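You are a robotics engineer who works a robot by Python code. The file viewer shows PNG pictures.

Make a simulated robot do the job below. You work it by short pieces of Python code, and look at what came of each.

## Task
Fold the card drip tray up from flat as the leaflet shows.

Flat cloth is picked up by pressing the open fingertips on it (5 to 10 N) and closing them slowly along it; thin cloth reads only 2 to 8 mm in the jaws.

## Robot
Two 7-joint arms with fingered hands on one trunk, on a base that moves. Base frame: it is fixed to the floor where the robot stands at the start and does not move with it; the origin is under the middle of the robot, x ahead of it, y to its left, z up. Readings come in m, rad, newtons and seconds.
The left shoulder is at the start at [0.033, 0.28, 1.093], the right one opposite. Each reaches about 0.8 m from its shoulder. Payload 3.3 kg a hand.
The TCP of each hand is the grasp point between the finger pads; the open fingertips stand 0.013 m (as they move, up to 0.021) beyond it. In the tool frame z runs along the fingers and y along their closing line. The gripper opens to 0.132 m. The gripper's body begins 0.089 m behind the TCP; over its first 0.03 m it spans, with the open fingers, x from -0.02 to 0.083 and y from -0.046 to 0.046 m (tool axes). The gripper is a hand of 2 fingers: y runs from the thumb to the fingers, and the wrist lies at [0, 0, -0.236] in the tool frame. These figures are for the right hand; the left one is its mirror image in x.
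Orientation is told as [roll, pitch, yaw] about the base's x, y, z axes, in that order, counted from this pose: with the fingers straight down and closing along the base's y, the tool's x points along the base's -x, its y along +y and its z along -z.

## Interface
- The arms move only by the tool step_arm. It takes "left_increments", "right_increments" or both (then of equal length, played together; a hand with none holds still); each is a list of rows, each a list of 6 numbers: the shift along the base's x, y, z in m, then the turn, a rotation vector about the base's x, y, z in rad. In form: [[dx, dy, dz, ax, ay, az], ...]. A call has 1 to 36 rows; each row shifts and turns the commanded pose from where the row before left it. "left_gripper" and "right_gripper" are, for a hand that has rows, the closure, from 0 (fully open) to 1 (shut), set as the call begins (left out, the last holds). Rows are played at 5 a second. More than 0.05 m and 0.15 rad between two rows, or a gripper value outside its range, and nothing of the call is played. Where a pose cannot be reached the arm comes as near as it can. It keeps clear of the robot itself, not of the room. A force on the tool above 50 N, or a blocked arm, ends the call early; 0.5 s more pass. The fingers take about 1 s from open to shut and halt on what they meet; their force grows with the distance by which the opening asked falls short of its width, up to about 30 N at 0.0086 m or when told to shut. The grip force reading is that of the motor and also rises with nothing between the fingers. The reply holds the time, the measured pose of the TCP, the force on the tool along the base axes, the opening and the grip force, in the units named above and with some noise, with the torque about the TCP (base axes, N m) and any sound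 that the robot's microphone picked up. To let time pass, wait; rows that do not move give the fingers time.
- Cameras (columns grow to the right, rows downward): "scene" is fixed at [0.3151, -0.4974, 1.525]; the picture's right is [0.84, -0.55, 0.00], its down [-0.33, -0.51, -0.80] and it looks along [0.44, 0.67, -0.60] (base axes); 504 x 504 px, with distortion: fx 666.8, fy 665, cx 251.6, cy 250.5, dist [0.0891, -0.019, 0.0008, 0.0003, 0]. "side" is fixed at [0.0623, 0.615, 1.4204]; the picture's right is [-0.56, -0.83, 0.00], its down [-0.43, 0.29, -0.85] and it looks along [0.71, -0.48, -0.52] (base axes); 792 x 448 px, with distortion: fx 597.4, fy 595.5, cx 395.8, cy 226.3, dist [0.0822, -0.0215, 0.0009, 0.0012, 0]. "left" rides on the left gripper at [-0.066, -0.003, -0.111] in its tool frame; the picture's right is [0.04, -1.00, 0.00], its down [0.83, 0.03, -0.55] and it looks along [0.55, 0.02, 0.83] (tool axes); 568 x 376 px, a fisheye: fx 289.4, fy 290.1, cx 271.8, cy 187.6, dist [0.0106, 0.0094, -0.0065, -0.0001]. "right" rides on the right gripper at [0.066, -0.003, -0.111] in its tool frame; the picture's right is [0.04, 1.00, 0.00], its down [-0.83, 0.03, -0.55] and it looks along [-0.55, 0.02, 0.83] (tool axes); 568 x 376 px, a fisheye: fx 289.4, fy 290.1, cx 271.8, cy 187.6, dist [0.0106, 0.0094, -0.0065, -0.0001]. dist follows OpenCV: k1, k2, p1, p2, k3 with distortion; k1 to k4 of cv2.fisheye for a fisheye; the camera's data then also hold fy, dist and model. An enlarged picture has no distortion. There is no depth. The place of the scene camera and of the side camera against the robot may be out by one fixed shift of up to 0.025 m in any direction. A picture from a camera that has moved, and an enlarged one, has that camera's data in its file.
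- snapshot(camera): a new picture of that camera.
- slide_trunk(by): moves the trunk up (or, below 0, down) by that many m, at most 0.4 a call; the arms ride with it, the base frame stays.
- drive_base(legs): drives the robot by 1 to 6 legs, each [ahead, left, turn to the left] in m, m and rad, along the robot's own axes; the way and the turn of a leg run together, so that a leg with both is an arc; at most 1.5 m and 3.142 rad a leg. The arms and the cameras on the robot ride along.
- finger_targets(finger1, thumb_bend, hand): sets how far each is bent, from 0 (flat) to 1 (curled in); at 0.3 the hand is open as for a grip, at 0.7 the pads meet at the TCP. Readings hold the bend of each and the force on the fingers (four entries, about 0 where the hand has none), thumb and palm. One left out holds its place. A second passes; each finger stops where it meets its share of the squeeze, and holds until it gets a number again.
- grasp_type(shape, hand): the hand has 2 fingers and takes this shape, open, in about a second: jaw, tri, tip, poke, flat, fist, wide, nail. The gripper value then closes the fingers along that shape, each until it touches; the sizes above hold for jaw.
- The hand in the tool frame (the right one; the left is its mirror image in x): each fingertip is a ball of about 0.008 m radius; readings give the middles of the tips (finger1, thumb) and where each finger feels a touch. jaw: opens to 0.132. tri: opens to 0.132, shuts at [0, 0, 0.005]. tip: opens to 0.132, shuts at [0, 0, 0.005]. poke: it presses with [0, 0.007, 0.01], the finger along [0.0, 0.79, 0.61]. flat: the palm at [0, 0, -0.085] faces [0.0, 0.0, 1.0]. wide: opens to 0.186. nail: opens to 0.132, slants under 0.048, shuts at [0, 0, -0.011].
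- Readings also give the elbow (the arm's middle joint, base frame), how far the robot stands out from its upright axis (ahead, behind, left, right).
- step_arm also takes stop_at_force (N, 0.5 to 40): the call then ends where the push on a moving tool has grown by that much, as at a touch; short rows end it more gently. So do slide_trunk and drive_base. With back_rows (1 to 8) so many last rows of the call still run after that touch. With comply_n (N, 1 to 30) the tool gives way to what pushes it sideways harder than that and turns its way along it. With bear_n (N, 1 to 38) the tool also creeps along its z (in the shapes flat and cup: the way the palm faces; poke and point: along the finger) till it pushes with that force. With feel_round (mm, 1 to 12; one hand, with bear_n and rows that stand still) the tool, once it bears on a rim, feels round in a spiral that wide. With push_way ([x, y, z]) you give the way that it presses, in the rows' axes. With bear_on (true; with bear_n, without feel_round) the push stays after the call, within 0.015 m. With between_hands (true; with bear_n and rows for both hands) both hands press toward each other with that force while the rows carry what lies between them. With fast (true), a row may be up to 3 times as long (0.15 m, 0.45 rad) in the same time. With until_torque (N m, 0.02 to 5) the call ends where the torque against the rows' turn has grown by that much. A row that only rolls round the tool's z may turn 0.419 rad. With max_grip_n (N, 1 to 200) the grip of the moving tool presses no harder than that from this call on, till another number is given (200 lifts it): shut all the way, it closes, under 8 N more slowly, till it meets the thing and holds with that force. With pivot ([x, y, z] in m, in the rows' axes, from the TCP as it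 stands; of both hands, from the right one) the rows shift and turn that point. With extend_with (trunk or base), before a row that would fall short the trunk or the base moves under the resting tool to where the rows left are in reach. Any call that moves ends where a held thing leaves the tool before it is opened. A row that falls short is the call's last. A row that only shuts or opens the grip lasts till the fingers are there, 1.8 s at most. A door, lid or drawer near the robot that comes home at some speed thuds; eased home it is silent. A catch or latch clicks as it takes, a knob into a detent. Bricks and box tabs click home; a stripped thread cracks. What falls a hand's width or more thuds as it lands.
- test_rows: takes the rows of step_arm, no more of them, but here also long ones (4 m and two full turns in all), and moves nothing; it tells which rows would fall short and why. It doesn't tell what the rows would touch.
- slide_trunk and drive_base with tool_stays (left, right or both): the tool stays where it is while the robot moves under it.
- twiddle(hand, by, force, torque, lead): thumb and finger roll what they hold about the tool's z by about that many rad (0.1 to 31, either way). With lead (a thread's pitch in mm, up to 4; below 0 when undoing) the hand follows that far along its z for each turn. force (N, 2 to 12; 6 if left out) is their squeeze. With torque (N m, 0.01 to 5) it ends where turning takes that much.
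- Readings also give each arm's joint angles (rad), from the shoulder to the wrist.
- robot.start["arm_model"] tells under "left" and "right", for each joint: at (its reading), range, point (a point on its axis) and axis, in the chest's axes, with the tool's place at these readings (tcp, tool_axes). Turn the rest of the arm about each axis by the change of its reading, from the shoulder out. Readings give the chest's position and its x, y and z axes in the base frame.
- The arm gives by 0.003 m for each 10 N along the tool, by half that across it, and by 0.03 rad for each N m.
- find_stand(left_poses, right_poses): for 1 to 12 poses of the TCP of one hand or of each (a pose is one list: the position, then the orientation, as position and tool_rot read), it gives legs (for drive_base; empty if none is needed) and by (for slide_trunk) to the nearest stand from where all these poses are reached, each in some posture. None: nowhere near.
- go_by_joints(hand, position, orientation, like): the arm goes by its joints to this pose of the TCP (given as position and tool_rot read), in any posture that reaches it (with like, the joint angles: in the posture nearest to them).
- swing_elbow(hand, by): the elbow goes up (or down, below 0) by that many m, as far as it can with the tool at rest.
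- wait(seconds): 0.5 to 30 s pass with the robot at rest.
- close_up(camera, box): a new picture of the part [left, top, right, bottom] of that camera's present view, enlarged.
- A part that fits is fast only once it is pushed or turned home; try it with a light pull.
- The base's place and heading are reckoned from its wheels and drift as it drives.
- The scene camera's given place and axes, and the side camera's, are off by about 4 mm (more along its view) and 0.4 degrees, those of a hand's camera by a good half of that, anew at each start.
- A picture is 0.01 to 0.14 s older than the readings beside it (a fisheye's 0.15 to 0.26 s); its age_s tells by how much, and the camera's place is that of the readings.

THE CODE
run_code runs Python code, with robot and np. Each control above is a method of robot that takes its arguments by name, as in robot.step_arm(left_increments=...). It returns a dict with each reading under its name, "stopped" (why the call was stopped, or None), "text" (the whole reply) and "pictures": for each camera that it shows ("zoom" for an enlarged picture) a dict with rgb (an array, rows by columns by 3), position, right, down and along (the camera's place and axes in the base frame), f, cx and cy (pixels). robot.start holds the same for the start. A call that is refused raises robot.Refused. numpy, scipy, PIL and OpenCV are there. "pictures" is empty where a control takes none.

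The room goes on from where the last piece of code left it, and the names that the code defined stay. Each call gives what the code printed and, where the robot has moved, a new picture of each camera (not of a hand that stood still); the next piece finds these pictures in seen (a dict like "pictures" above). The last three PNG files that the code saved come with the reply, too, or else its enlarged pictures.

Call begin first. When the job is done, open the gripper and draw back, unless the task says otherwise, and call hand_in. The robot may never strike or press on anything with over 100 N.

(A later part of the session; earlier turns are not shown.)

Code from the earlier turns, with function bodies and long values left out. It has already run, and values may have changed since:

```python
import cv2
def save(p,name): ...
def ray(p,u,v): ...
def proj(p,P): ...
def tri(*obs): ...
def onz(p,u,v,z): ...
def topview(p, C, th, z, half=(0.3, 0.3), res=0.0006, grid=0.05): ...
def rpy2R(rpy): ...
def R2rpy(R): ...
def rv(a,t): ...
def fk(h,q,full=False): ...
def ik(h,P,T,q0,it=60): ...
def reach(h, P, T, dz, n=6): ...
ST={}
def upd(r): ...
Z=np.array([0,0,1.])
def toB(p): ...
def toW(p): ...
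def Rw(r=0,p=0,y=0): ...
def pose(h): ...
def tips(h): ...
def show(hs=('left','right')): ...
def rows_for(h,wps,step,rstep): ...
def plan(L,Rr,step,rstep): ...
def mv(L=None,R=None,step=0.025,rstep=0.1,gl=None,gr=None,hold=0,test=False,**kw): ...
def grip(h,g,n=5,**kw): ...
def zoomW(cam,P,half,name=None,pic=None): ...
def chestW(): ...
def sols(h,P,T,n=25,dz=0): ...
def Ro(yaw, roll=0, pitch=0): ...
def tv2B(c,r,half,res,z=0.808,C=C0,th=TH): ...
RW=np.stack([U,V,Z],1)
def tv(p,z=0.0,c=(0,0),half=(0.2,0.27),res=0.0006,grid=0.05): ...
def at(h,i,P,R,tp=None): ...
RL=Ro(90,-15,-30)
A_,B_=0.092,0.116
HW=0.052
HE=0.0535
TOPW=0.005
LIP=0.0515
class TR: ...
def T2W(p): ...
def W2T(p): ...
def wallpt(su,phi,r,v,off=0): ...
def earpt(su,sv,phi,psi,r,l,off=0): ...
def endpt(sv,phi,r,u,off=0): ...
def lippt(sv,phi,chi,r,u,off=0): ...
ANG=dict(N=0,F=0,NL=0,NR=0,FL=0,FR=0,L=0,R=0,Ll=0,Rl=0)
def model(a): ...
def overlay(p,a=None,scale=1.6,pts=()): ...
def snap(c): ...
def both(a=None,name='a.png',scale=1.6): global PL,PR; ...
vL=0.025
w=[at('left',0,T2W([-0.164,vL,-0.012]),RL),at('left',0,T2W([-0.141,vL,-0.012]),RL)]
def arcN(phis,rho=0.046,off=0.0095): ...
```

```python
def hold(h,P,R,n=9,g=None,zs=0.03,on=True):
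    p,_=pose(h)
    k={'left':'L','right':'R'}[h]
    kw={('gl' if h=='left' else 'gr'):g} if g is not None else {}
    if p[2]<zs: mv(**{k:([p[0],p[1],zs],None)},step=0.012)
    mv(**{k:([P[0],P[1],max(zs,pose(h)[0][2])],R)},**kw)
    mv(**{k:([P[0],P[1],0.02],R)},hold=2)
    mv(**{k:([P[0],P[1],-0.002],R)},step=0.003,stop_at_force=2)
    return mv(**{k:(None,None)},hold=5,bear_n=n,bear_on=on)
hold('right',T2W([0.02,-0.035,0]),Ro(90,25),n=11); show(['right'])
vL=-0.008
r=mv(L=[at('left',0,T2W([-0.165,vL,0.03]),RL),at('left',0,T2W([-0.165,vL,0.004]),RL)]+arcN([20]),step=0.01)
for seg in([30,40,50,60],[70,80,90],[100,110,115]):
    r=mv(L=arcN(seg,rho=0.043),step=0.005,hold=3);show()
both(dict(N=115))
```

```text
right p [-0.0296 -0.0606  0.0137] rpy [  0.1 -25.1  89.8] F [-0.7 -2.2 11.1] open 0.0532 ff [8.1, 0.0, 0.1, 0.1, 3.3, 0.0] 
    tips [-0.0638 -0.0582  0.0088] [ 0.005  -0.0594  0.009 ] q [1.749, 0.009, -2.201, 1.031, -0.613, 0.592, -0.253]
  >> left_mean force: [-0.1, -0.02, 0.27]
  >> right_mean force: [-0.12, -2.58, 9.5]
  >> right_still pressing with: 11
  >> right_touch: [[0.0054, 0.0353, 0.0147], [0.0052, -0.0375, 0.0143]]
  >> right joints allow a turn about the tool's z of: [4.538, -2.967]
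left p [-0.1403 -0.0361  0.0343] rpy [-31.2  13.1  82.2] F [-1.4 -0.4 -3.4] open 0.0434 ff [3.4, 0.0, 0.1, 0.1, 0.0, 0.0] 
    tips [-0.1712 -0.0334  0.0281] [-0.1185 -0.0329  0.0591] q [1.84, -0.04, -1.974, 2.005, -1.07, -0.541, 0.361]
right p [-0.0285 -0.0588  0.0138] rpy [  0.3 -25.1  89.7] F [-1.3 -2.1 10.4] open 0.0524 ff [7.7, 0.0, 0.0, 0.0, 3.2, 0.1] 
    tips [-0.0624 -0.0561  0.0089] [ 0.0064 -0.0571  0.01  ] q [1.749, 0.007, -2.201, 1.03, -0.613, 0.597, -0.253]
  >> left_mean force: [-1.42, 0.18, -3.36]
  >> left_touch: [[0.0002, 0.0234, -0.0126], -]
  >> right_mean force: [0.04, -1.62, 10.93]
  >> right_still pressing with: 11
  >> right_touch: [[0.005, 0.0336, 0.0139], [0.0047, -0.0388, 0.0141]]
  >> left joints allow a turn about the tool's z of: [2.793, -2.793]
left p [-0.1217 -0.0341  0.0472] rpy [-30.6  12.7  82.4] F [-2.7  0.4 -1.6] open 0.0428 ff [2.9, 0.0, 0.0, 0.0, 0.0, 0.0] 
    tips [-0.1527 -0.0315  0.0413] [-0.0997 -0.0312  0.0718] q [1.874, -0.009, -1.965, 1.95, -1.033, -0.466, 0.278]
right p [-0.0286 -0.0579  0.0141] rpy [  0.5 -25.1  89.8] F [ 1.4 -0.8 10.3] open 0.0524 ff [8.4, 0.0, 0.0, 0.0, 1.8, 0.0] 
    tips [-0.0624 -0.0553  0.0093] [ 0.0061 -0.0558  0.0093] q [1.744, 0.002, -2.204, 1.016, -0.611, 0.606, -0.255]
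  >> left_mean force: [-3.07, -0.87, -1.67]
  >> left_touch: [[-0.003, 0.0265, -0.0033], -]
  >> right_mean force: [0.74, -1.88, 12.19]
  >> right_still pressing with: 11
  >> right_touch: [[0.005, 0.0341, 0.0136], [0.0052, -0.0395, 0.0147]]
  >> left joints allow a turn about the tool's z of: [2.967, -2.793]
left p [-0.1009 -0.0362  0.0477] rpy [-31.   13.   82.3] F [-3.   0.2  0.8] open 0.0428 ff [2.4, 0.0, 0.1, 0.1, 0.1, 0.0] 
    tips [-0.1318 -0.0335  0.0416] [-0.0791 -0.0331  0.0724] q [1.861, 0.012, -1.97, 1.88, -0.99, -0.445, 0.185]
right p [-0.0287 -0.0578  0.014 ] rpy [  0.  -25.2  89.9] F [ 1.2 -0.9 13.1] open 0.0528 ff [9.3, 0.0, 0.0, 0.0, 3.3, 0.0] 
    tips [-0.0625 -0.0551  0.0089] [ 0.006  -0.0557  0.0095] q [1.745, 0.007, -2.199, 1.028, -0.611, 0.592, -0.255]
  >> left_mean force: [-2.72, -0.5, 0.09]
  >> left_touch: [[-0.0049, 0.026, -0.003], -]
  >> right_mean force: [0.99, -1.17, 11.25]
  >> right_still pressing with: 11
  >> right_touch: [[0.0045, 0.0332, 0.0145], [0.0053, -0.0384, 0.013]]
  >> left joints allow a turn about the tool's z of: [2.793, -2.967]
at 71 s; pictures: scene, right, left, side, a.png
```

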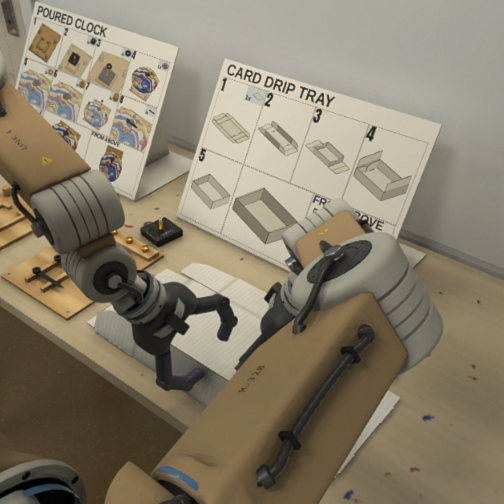

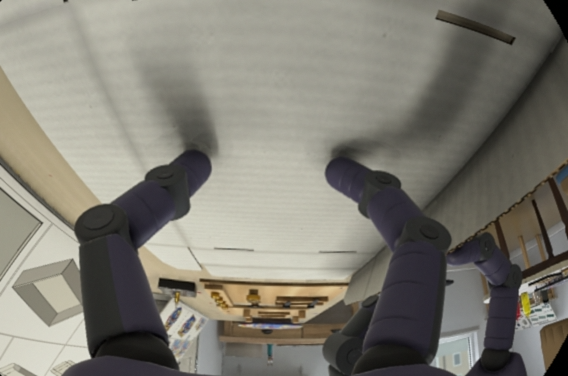

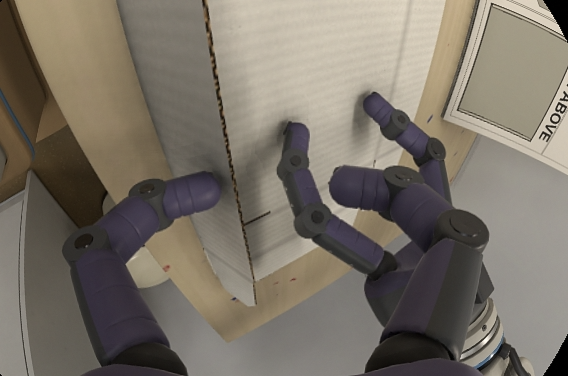

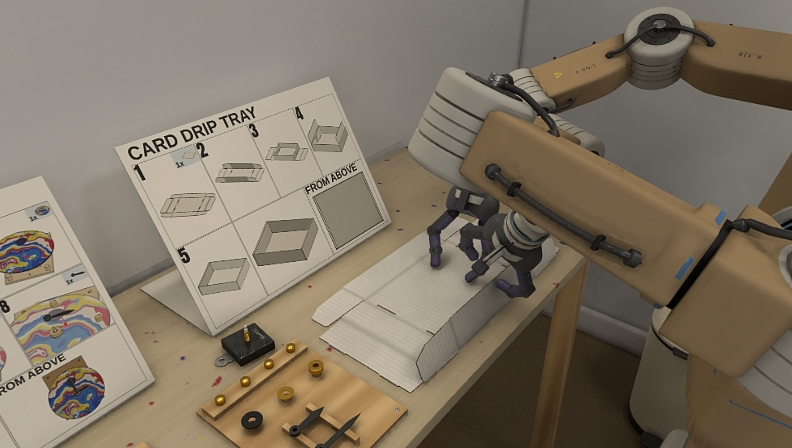

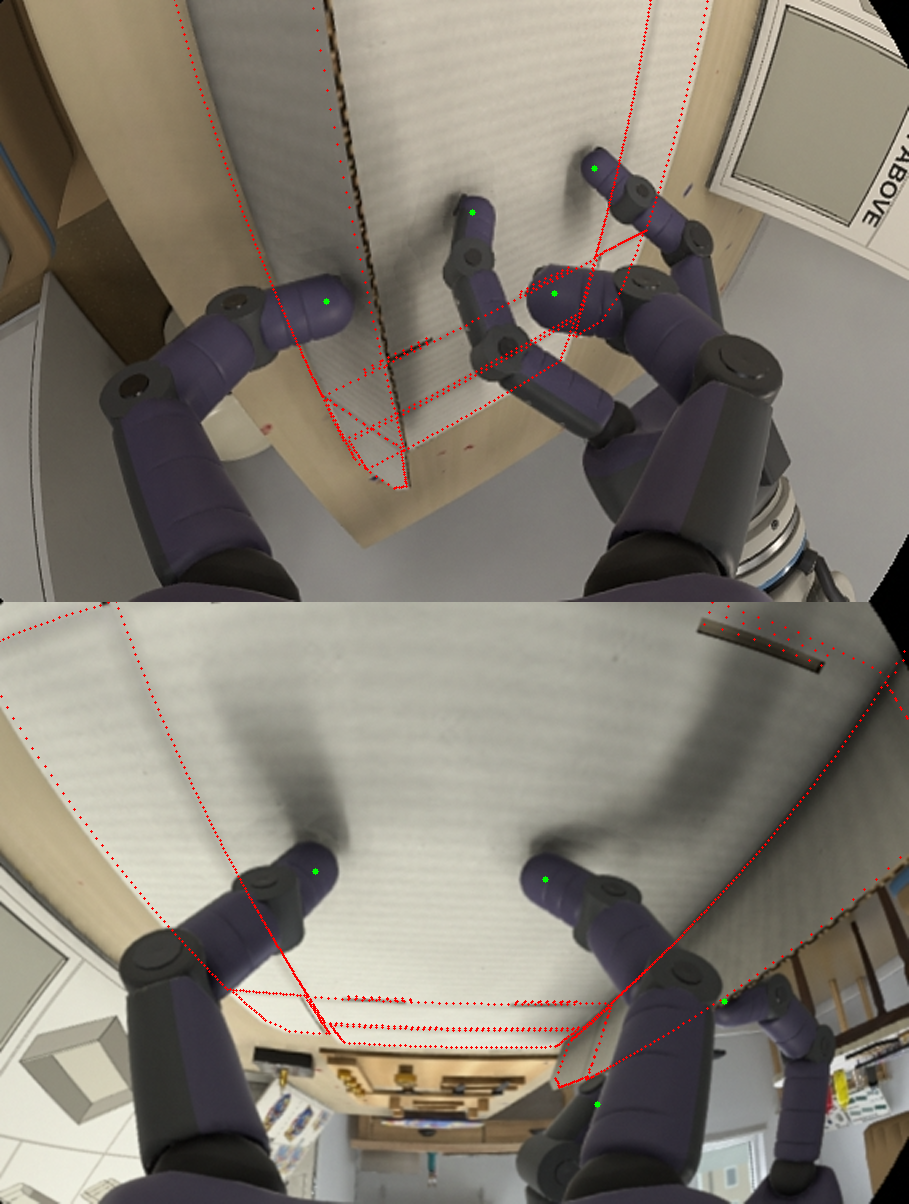

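```python
for f in (105,95,85,70):
    r=mv(L=arcN([f],rho=0.043),step=0.006,hold=3); print(f,ST['left_finger forces'][0],W2T(tips('left')[0]))
r=mv(L=at('left',0,T2W([-0.125,vL,0.09]),RL),step=0.012,hold=2)
both(dict(N=95))
```

```text
105 2.0 [-0.0931 -0.0073  0.0418]
95 1.4 [-0.0961 -0.0082  0.0445]
85 0.3 [-0.1037 -0.0076  0.044 ]
70 0.0 [-0.1152 -0.0082  0.0359]
at 78 s; pictures: scene, left, side, a.png
```

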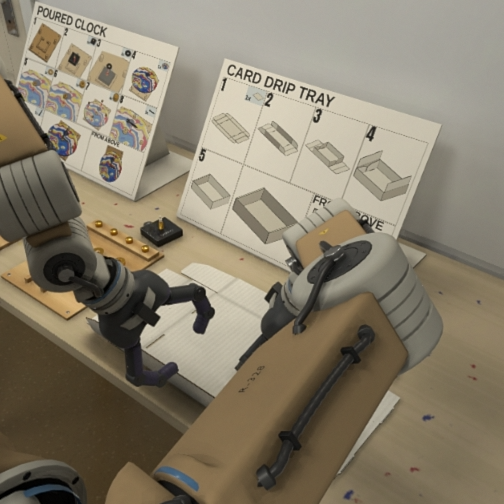

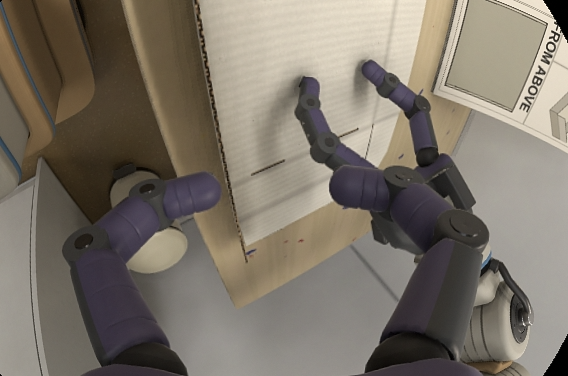

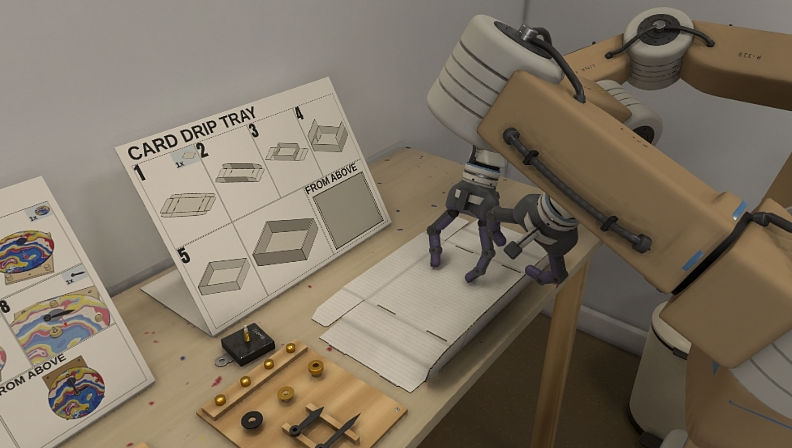

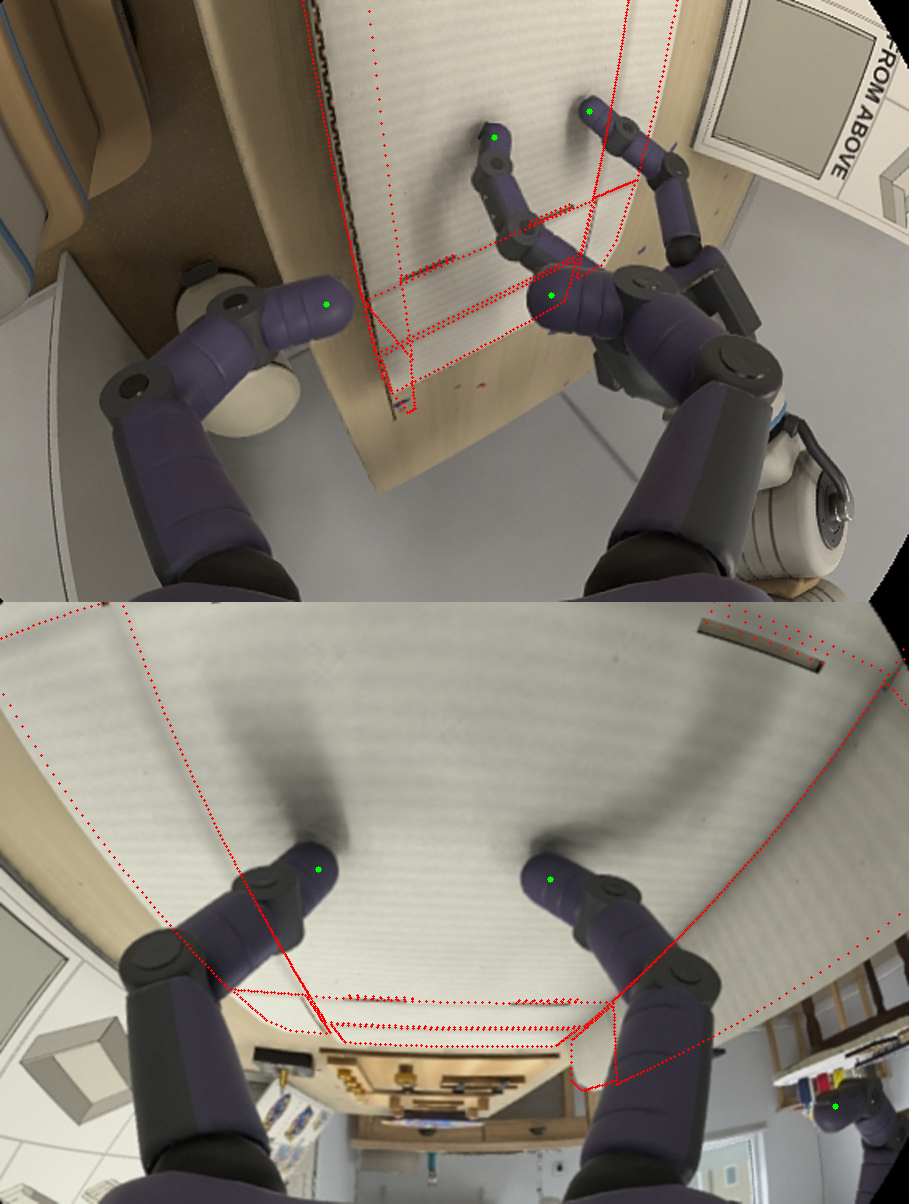

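```python
def hinge_angle(p,u,v,axis,s,rad,scale=1.0):
    # axis 'long' (s=su) or 'end' (s=sv); pixel on the free edge
    o,d=ray(p,u/scale,v/scale);o=W2T(toW(o));d=rv(Z,np.radians(TR.yaw)).T@(RW.T@d)
    i=0 if axis=='long' else 1;c=s*(A_ if i==0 else B_)
    o2=np.array([o[i]-c,o[2]]);d2=np.array([d[i],d[2]])
    a=d2@d2;b=2*o2@d2;cc=o2@o2-rad**2;D=b*b-4*a*cc
    if D<0:return None
    return [round(float(np.degrees(np.arctan2(*( (o2+t*d2)[::-1]*[1,s])))),1) for t in((-b-D**.5)/2/a,(-b+D**.5)/2/a)]
print(hinge_angle(PL,337,130,'long',-1,HW,1.6),hinge_angle(PL,372,330,'long',-1,HW,1.6))
r=mv(L=[at('left',0,T2W([-0.125,vL,0.042]),RL)]+arcN([80],rho=0.043),step=0.012)
r=mv(L=arcN([90,100,110,118,123],rho=0.043),step=0.005,hold=4);print(W2T(tips('left')[0]),ST['left_finger forces'])
P1=snap('left')
r=mv(L=arcN([110,95,80,70],rho=0.043)+[at('left',0,T2W([-0.125,vL,0.09]),RL)],step=0.008,hold=2)
P2=snap('left')
save(np.vstack([overlay(P1,dict(N=125)),overlay(P2,dict(N=90))]),'a.png')
```

```text
[79.0, -111.5] [76.5, -107.1]
[-0.0776 -0.0073  0.042 ] [2.9, 0.1, 0.1, 0.0, 0.0, 0.0]
at 87 s; pictures: scene, side, a.png
```

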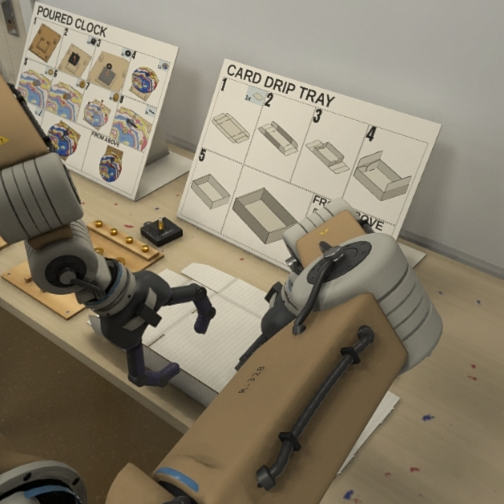

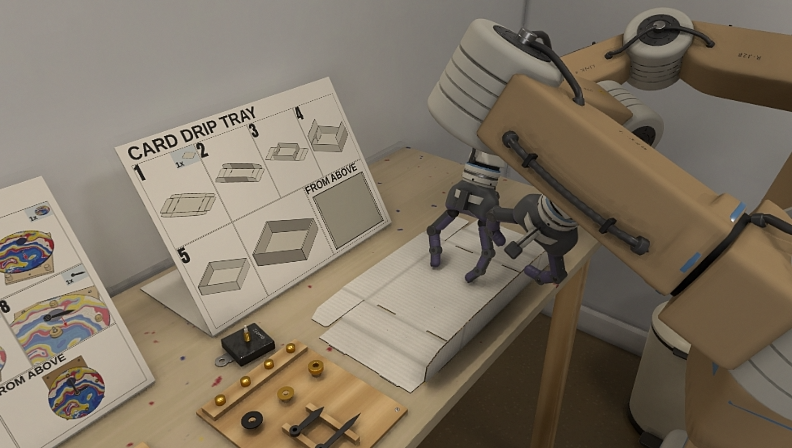

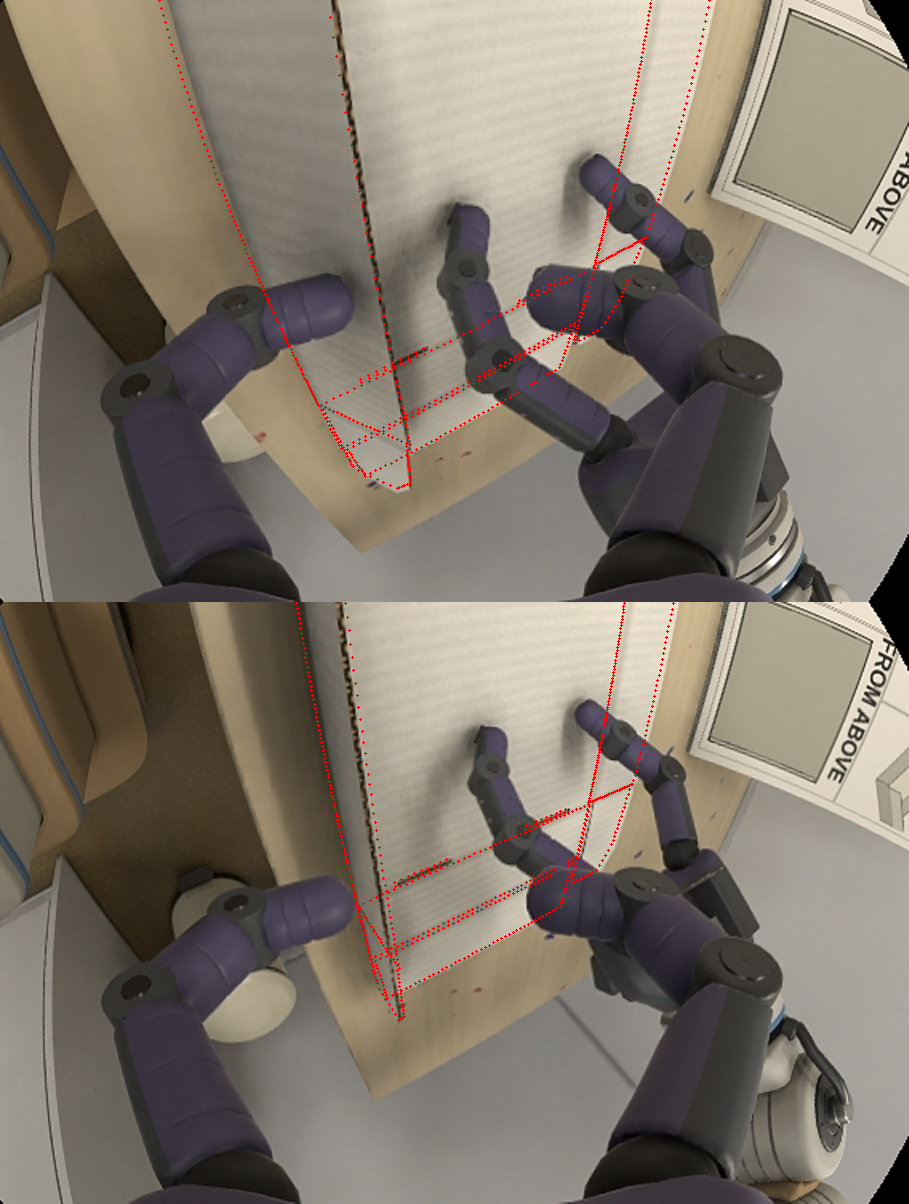

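```python
p=pose('right')[0]
r=mv(R=(p+[0,0,0.04],None),step=0.012)
L=([-0.13,0.10,0.16],Ro(90,-15)); Rr=([-0.13,-0.15,0.16],Ro(90,15))
r=mv(L,Rr,hold=3); show(); print(ST['stands out'],ST['robot x, y, heading'])
zl=robot.close_up(camera='left',box=[0,0,260,260])['pictures']['zoom']; save(zl,'a.png')
zr=robot.close_up(camera='right',box=[308,0,568,260])['pictures']['zoom']; save(zr,'b.png')
```

```text
left p [-0.1292  0.1008  0.1593] rpy [-0.3 15.2 89.9] F [-0.1 -1.2  0.2] open 0.0421 ff [0.1, 0.1, 0.0, 0.0, 0.1, 0.1] 
    tips [-0.1596  0.1031  0.1685] [-0.098   0.1039  0.1699] q [2.079, 0.485, -1.806, 1.792, -1.187, 0.454, -0.173]
right p [-0.1311 -0.1501  0.1603] rpy [ -0.4 -14.8  90.5] F [ 0.5 -0.5 -0.3] open 0.0533 ff [0.0, 0.1, 0.1, 0.0, 0.1, 0.0] 
    tips [-0.1653 -0.1493  0.155 ] [-0.0963 -0.1485  0.1557] q [2.218, 0.354, -2.033, 1.782, -0.929, 0.536, -0.052]
  >> left_mean force: [-0.06, 0.02, 0.18]
  >> right_mean force: [0.0, 0.01, 0.25]
  >> left joints allow a turn about the tool's z of: [2.967, -3.142]
  >> right joints allow a turn about the tool's z of: [3.142, -3.142]
[0.474, 0.311, 0.456, 0.423] [0.2261, -0.0627, 0.294]
at 90 s; pictures: scene, right, left, side, a.png, b.png
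```

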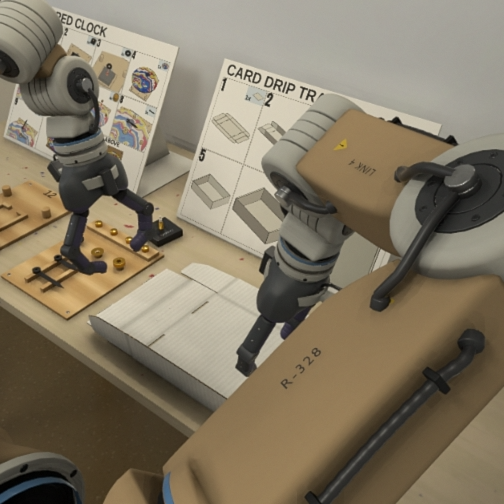

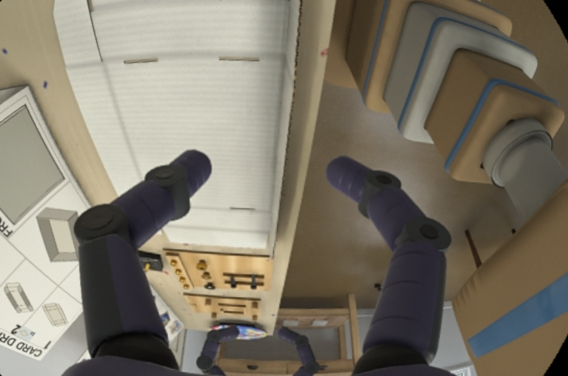

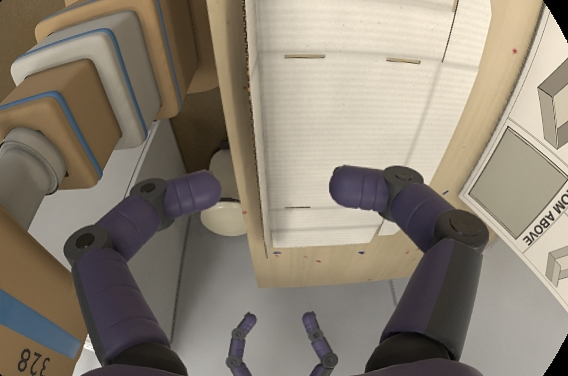

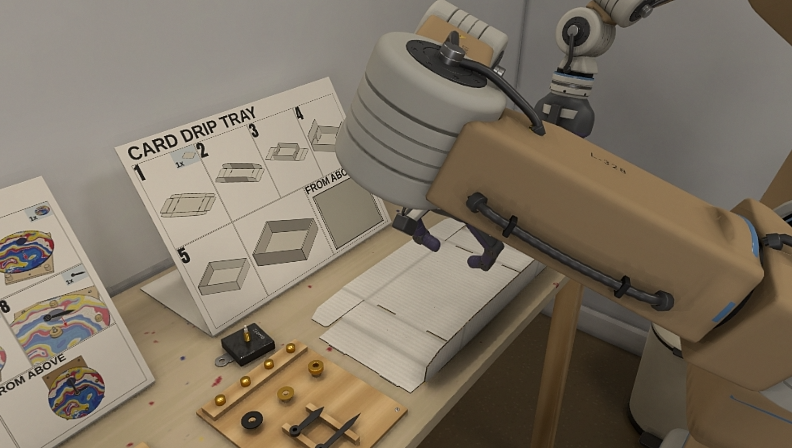

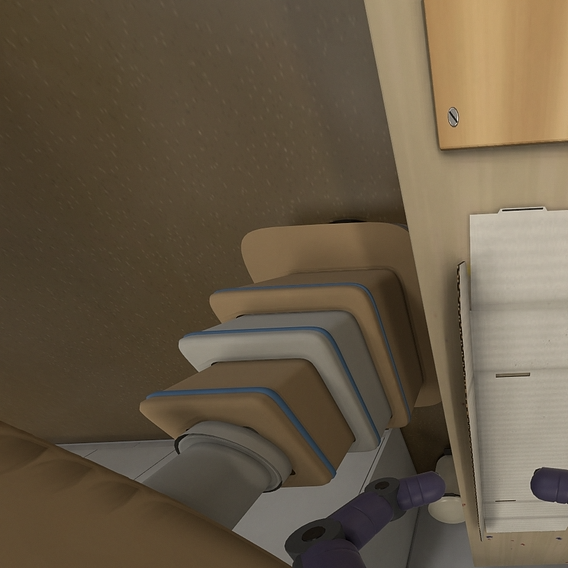

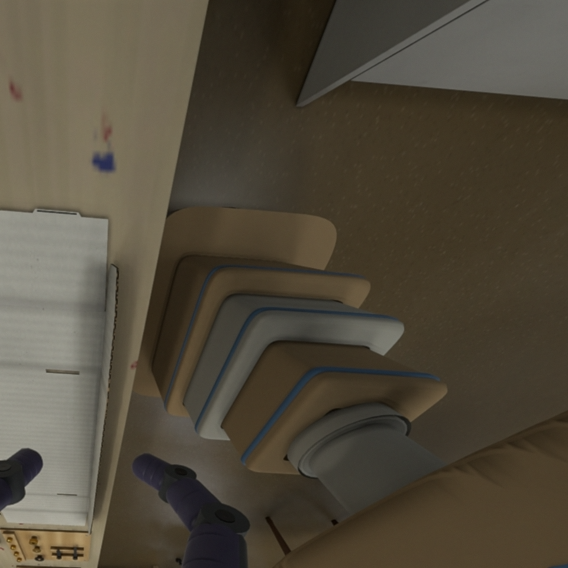

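```python
for n,a,b in(('top box front-left',(272,392),(246,466)),('top box front-right',(334,478),(314,372)),('2nd FL',(325,332),(200,432)),('2nd FR',(377,446),(254,312))):
    x,e=tri((zl,*a),(zr,*b));print(n,toW(x),np.round(e,3))
print(chestW()[0])
for dx in(0,0.06,0.1,0.12):
    for P,T in(([0.075,-0.02,0.0],Ro(90)),([0.075,0.04,0.0],Ro(90))):
        print(dx,P,[ (round(m,2),q.round(2)) for m,q,el,k in sols('left',np.array(P)-[dx,0,0],T,12,dz=-0.04)[:1]])
```

```text
top box front-left [-0.4354  0.0514 -0.0623] [0.007 0.007]
top box front-right [-0.4352 -0.1246 -0.0636] [0. 0.]
2nd FL [-0.4068  0.0851 -0.2113] [0.006 0.006]
2nd FR [-0.4026 -0.1597 -0.2069] [0.003 0.003]
[-0.5155 -0.0376  0.3428]
0 [0.075, -0.02, 0.0] []
0 [0.075, 0.04, 0.0] []
0.06 [0.075, -0.02, 0.0] []
0.06 [0.075, 0.04, 0.0] [(np.float64(0.09), array([ 1.26, -0.31, -0.07,  0.42, -0.38, -1.68, -2.44]))]
0.1 [0.075, -0.02, 0.0] []
0.1 [0.075, 0.04, 0.0] [(np.float64(0.09), array([ 1.79, -0.32, -2.42,  0.64, -1.07,  0.81, -0.47]))]
0.12 [0.075, -0.02, 0.0] []
0.12 [0.075, 0.04, 0.0] [(np.float64(0.19), array([ 1.81, -0.21, -2.19,  0.83, -1.18,  0.58, -0.47]))]
at 90 s; pictures: none, as the robot has not moved
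```

```python
r=upd(robot.drive_base(legs=[[0.12,0,0]])); print(ST['robot x, y, heading'],ST['stopped'])
L=([-0.05,0.10,0.16],Ro(90,-15)); Rr=([-0.05,-0.15,0.16],Ro(90,15))
r=mv(L,Rr,hold=3); show()
zl=robot.close_up(camera='left',box=[130,0,430,260])['pictures']['zoom']
zr=robot.close_up(camera='right',box=[130,0,430,260])['pictures']['zoom']
save(np.vstack([tv(zl,-0.002,TR.c[:2],(0.17,0.25),0.0005),tv(zr,-0.002,TR.c[:2],(0.17,0.25),0.0005)]),'a.png')
```

```text
[0.3393, -0.0232, 0.288] None
left p [-0.051   0.1003  0.159 ] rpy [-0.1 14.8 90. ] F [-0.6 -0.6  0.3] open 0.0421 ff [0.0, 0.1, 0.0, 0.0, 0.0, 0.0] 
    tips [-0.0813  0.1026  0.1684] [-0.0197  0.1033  0.1695] q [2.061, 0.548, -1.754, 2.002, -1.183, 0.391, -0.023]
right p [-0.0499 -0.1493  0.1609] rpy [ -0.1 -15.4  89.8] F [-0.9 -0.1 -0.5] open 0.0533 ff [0.1, 0.0, 0.0, 0.0, 0.0, 0.0] 
    tips [-0.0842 -0.1481  0.1557] [-0.0152 -0.1481  0.1561] q [2.21, 0.412, -1.979, 1.963, -0.925, 0.447, 0.073]
  >> left_mean force: [0.24, -0.15, 0.18]
  >> right_mean force: [-0.19, 0.02, -0.01]
  >> left joints allow a turn about the tool's z of: [2.967, -2.967]
  >> right joints allow a turn about the tool's z of: [2.967, -3.142]
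at 94 s; pictures: scene, right, left, side, a.png
```

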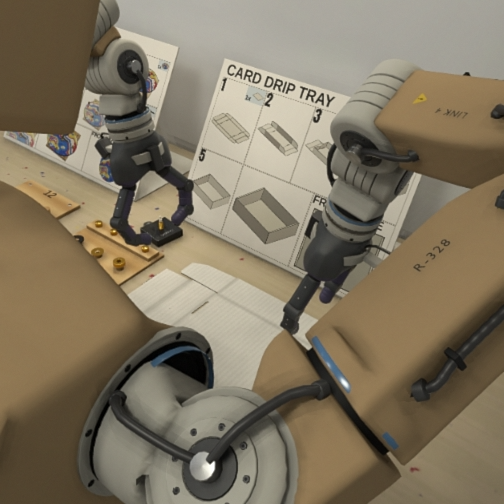

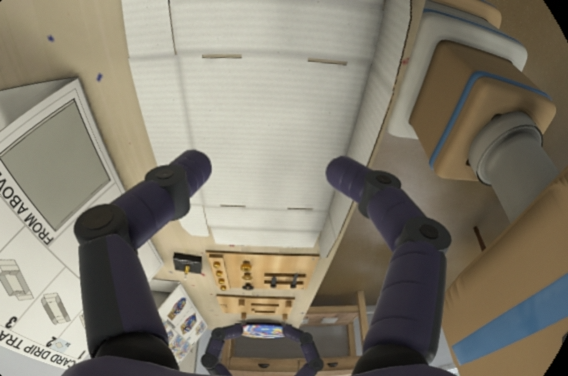

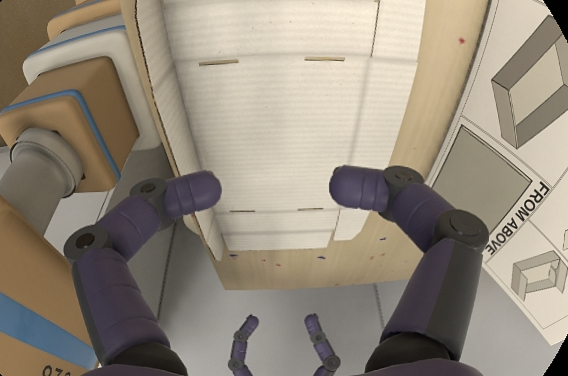

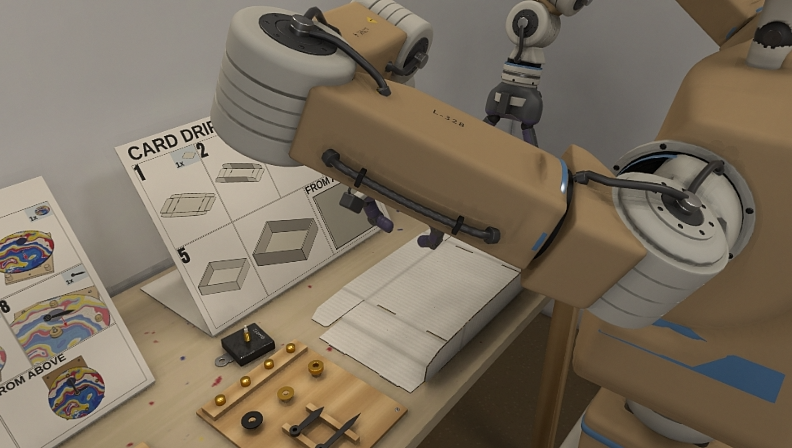

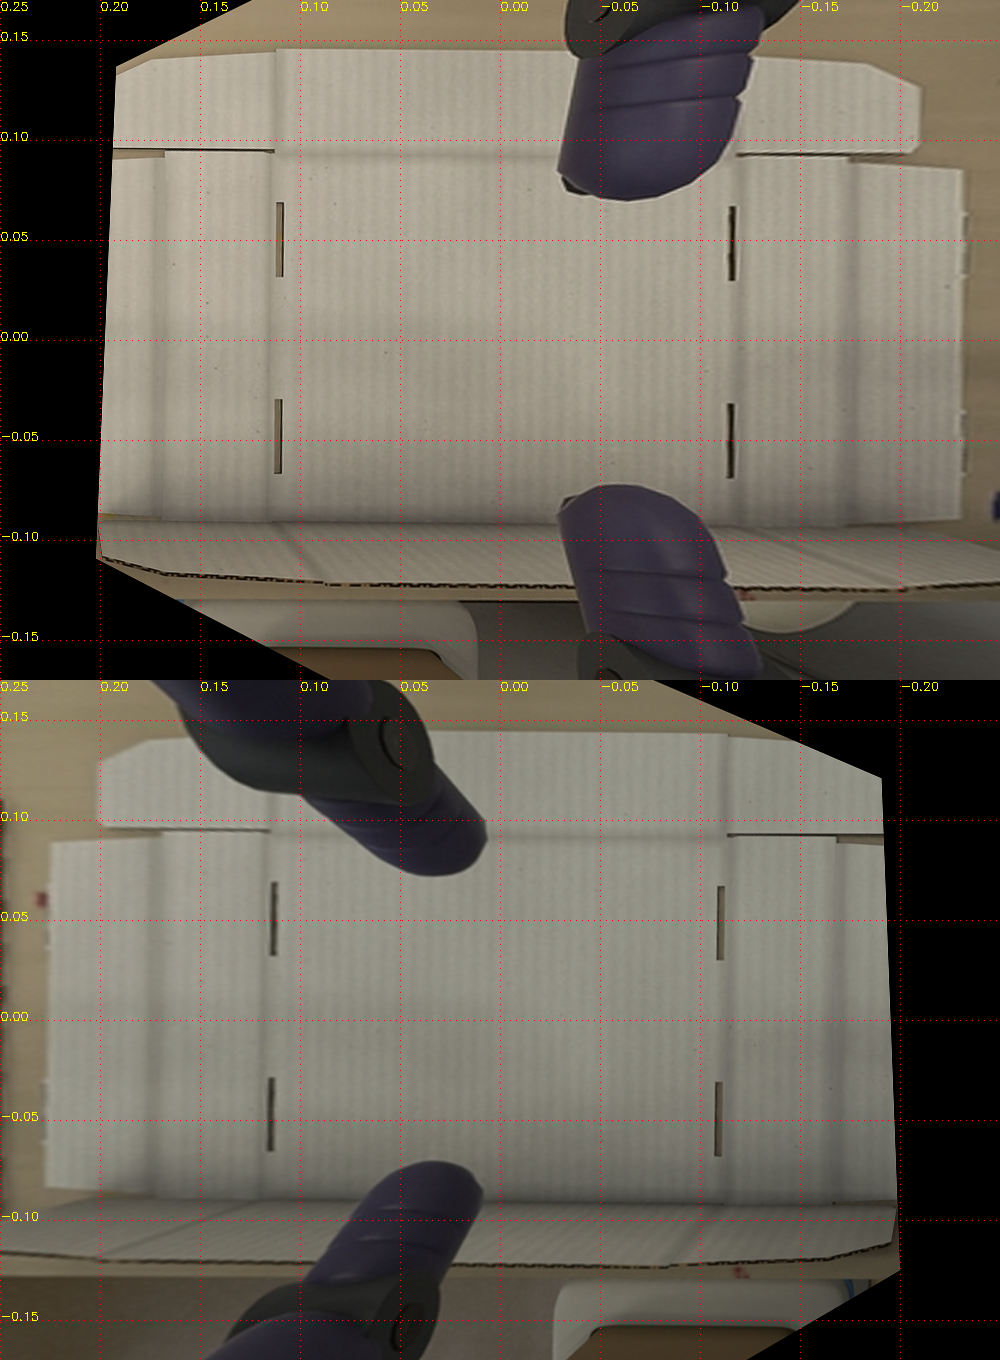

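```python
TR.c=np.array([-0.0505,-0.025,-0.002]);TR.yaw=-0.55
hold('right',T2W([-0.005,-0.025,0]),Ro(90,25),n=12); show(['right'])
vL=0.04
RN=Ro(90-0.5,0,2)
w=[at('left',1,T2W([0.160,vL,0.07]),RN),at('left',1,T2W([0.160,vL,0.022]),RN)]
print(mv(L=w,test=True))
r=mv(L=w,hold=2);show(['left'])
z=zoomW('right',(tips('left')[0]+tips('left')[1])/2,70,'a.png')
```

```text
right p [-0.0545 -0.0499  0.0134] rpy [  0.  -25.3  89.9] F [-2.  -4.5 13.7] open 0.0524 ff [6.0, 0.1, 0.0, 0.1, 6.7, 0.1] 
    tips [-0.0888 -0.0479  0.0086] [-0.0205 -0.0476  0.009 ] q [1.761, 0.208, -2.058, 1.796, -0.653, 0.052, 0.01]
  >> left_mean force: [0.17, 0.13, -0.02]
  >> right_mean force: [0.02, -3.46, 9.34]
  >> right_still pressing with: 12
  >> right_touch: [[0.0042, 0.035, 0.014], [0.0051, -0.0382, 0.0134]]
  >> right joints allow a turn about the tool's z of: [3.316, -3.142]
left hand would fall short: row 8 (row 8: the arm would meet the robot's body; short by 0.013 m and 0.017 rad; the last pose is in reach with the trunk moved by -0.1 m; with extend_with the robot looks for a place from which the rows are in reach)
left fingertips at the last pose, as now bent (base frame): [[0.764, 0.157, 0.845], [0.823, 0.174, 0.844]]
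left p [0.0676 0.0196 0.0642] rpy [ 1.8  0.8 89.4] F [-0.2  0.2  0.2] open 0.0421 ff [0.1, 0.0, 0.1, 0.0, 0.1, 0.0] 
    tips [0.0376 0.0199 0.0748] [0.0992 0.0197 0.0741] q [1.843, -0.284, -2.243, 0.757, -1.19, 0.721, -0.48]
  >> left hand out of reach, approached as far as the arm can: row 8 (row 8: the arm would meet the robot's body; short by 0.013 m and 0.017 rad)
  >> right_still pressing with: 12
  >> right_touch: [[0.0042, 0.0351, 0.0137], [0.005, -0.0389, 0.0139]]
  >> left joints allow a turn about the tool's z of: [2.967, -0.175]
at 103 s; pictures: scene, right, left, side, a.png
```

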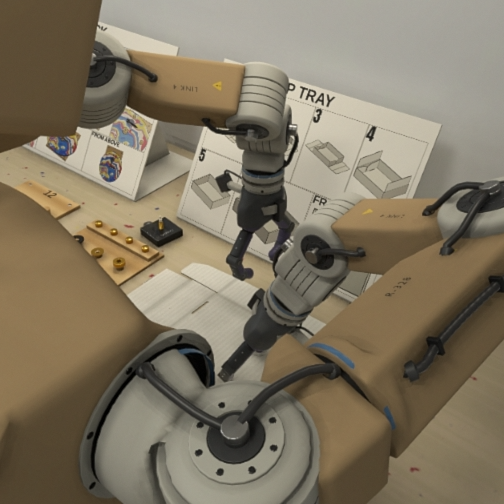

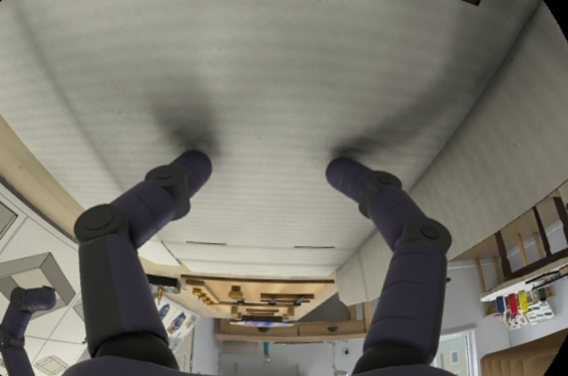

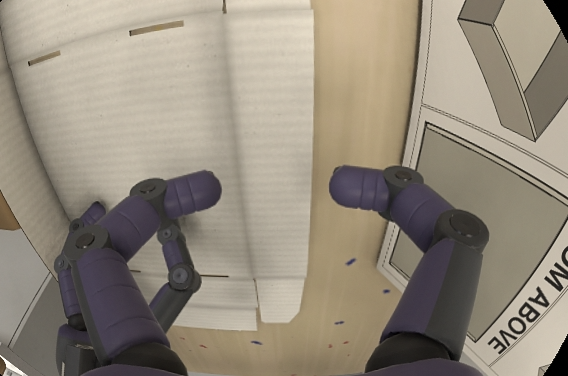

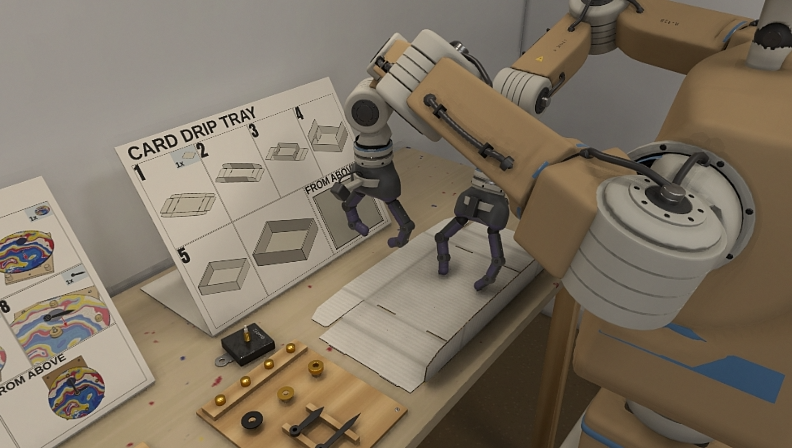

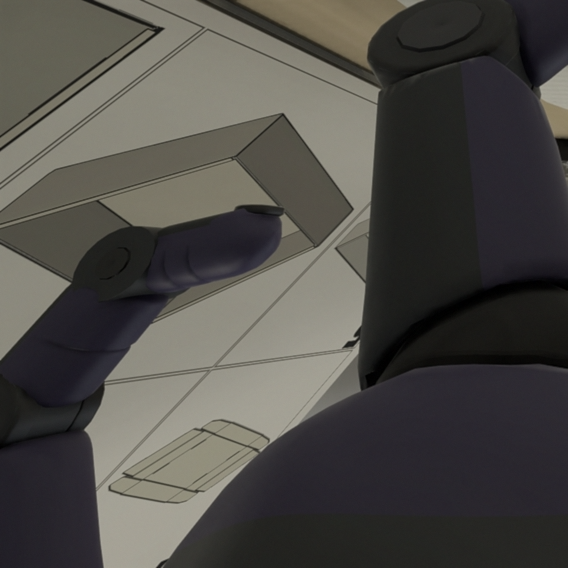

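```python
r=mv(R=(pose('right')[0]+[0,0,0.03],None),step=0.012)
r=mv(L=(pose('left')[0]+[-0.03,0.03,0.01],None))
r=upd(robot.slide_trunk(by=-0.08,tool_stays='both'));show();print(chestW()[0])
for vL in(0.04,0.06,0.08):
    w=[at('left',1,T2W([0.160,vL,0.07]),RN),at('left',1,T2W([0.160,vL,0.008]),RN)]
    print(vL,mv(L=w,test=True))
```

```text
left p [0.037  0.0512 0.0754] rpy [ 1.9  0.9 89.3] F [-0.9 -0.1 -0.5] open 0.0421 ff [0.1, 0.1, 0.0, 0.0, 0.1, 0.0] 
    tips [0.0071 0.0516 0.0861] [0.0687 0.0513 0.0853] q [2.105, -0.038, -1.981, 1.183, -1.354, 0.625, -0.387]
right p [-0.0559 -0.0487  0.0397] rpy [  0.2 -25.3  89.8] F [-0.   0.2  0.1] open 0.0522 ff [0.1, 0.0, 0.0, 0.0, 0.0, 0.0] 
    tips [-0.0906 -0.0454  0.0353] [-0.0208 -0.0477  0.0355] q [2.028, 0.264, -1.904, 1.918, -0.777, 0.223, 0.178]
[-0.3925 -0.0384  0.2711]
0.04 left hand would fall short: row 3 (row 3: the arm would meet the robot's body; short by 0.019 m and 0.0 rad; another posture of the arm reaches the last pose; with extend_with the robot looks for a place from which the rows are in reach)
left fingertips at the last pose, as now bent (base frame): [[0.767, 0.155, 0.83], [0.825, 0.173, 0.829]]
0.06 left hand would fall short: row 2 (row 2: the arm would meet the robot's body; short by 0.008 m and 0.0 rad; another posture of the arm reaches the last pose; with extend_with the robot looks for a place from which the rows are in reach)
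left fingertips at the last pose, as now bent (base frame): [[0.761, 0.174, 0.83], [0.819, 0.192, 0.829]]
0.08 every row is in reach
left fingertips at the last pose, as now bent (base frame): [[0.755, 0.194, 0.83], [0.814, 0.211, 0.829]]
at 107 s; pictures: scene, right, left, side
```

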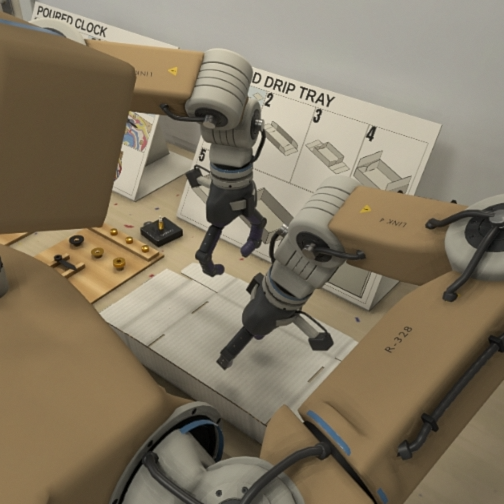

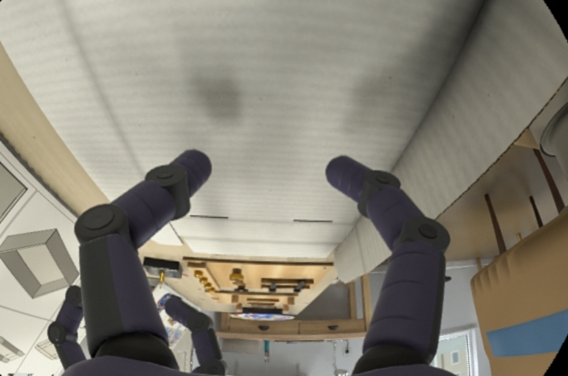

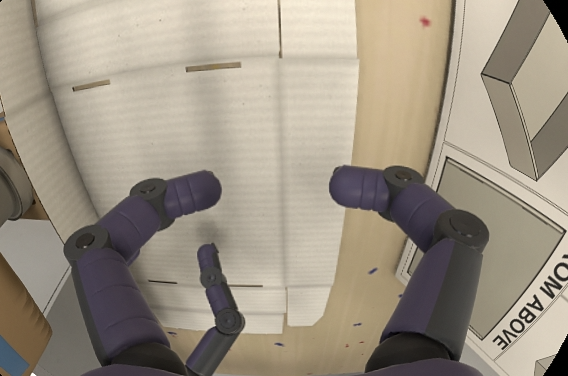

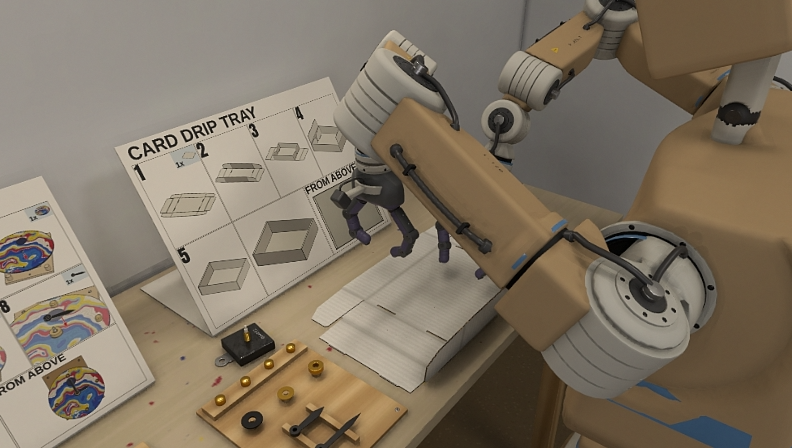

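```python
print(mv(R=(T2W([0.0,0.025,0.015]),Ro(90,25)),test=True))
hold('right',T2W([0.0,0.025,0]),Ro(90,25),n=12); show(['right'])
vL=0.085
RN=Ro(90-0.5,0,3)
w=[at('left',1,T2W([0.159,vL,0.06]),RN),at('left',1,T2W([0.159,vL,0.018]),RN)]
r=mv(L=w,hold=2);show(['left'])
r=mv(L=at('left',1,T2W([0.159,vL,0.0]),RN),step=0.002,stop_at_force=1.5);show(['left'])
r=mv(L=(None,None),hold=4,bear_n=2);show(['left']);print([W2T(t) for t in tips('left')])
z=zoomW('left',tips('left')[1],60,'a.png')
```

```text
every row is in reach
right fingertips at the last pose, as now bent (base frame): [[0.641, 0.108, 0.83], [0.708, 0.128, 0.831]]
right p [-0.05    0.0012  0.014 ] rpy [  0.1 -25.2  90.2] F [ 1. -5. 12.] open 0.0525 ff [10.0, 0.0, 0.0, 0.0, 2.5, 0.0] 
    tips [-0.084   0.0032  0.0095] [-0.0149  0.0024  0.0098] q [1.944, 0.087, -1.902, 1.749, -0.771, 0.19, 0.173]
  >> left_mean force: [0.0, -0.23, -0.12]
  >> right_mean force: [1.38, -3.71, 10.24]
  >> right_still pressing with: 12
  >> right_touch: [[0.0039, 0.0337, 0.0143], [0.0049, -0.0392, 0.0141]]
  >> right joints allow a turn about the tool's z of: [2.967, -3.491]
left p [0.0788 0.0579 0.0093] rpy [ 3.   0.1 89.3] F [ 0.2 -0.4 -0.2] open 0.0421 ff [0.0, 0.1, 0.1, 0.0, 0.0, 0.0] 
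    tips [0.0491 0.0581 0.0206] [0.1107 0.0578 0.0185] q [1.946, -0.199, -2.272, 0.84, -1.204, 0.77, -0.52]
  >> left_mean force: [-0.09, -0.03, -0.3]
  >> right_mean force: [2.1, -3.46, 11.22]
  >> right_still pressing with: 12
  >> right_touch: [[0.0053, 0.034, 0.0141], [0.0045, -0.0383, 0.014]]
  >> left joints allow a turn about the tool's z of: [2.793, -3.665]
left p [ 0.078   0.0573 -0.0023] rpy [ 2.9 -0.1 89.3] F [ 0.8  0.4 -0.2] open 0.0434 ff [0.1, 0.1, 0.0, 0.1, 0.5, 0.0] 
    tips [0.0475 0.0585 0.0101] [0.1102 0.0566 0.0079] q [1.92, -0.19, -2.26, 0.85, -1.19, 0.733, -0.508]
STOPPED stopped in row 9 (left hand): the force on the tool changed by as much as was asked; the commanded pose now lies on the row's line, as far along as the tool got
  >> left_touch: [-, [-0.0001, -0.0308, -0.0033]]
  >> right_still pressing with: 12
  >> right_touch: [[0.005, 0.0349, 0.0138], [0.005, -0.0381, 0.0144]]
  >> left joints allow a turn about the tool's z of: [2.793, -3.665]
  >> stopped in row 9 (left hand): the force on the tool changed by as much as was asked; the commanded pose now lies on the row's line, as far along as the tool got
left p [ 0.0782  0.0572 -0.0025] rpy [ 2.8  0.1 89.3] F [-1.1 -0.2  2.3] open 0.0434 ff [0.3, 0.1, 0.0, 0.0, 2.4, 0.0] 
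    tips [0.0476 0.0583 0.0098] [0.1098 0.0567 0.0068] q [1.92, -0.19, -2.26, 0.85, -1.19, 0.731, -0.506]
  >> left_mean force: [-0.33, 0.21, 1.71]
  >> left_touch: [[0.0003, 0.0268, -0.0019], [0.0008, -0.0312, -0.0031]]
  >> right_mean force: [2.4, -3.3, 11.03]
  >> right_still pressing with: 12
  >> right_touch: [[0.0056, 0.034, 0.0144], [0.0048, -0.0385, 0.0144]]
  >> left joints allow a turn about the tool's z of: [2.793, -3.665]
[array([0.0973, 0.0843, 0.0118]), array([0.1595, 0.0832, 0.0088])]
at 116 s; pictures: scene, right, left, side, a.png
```

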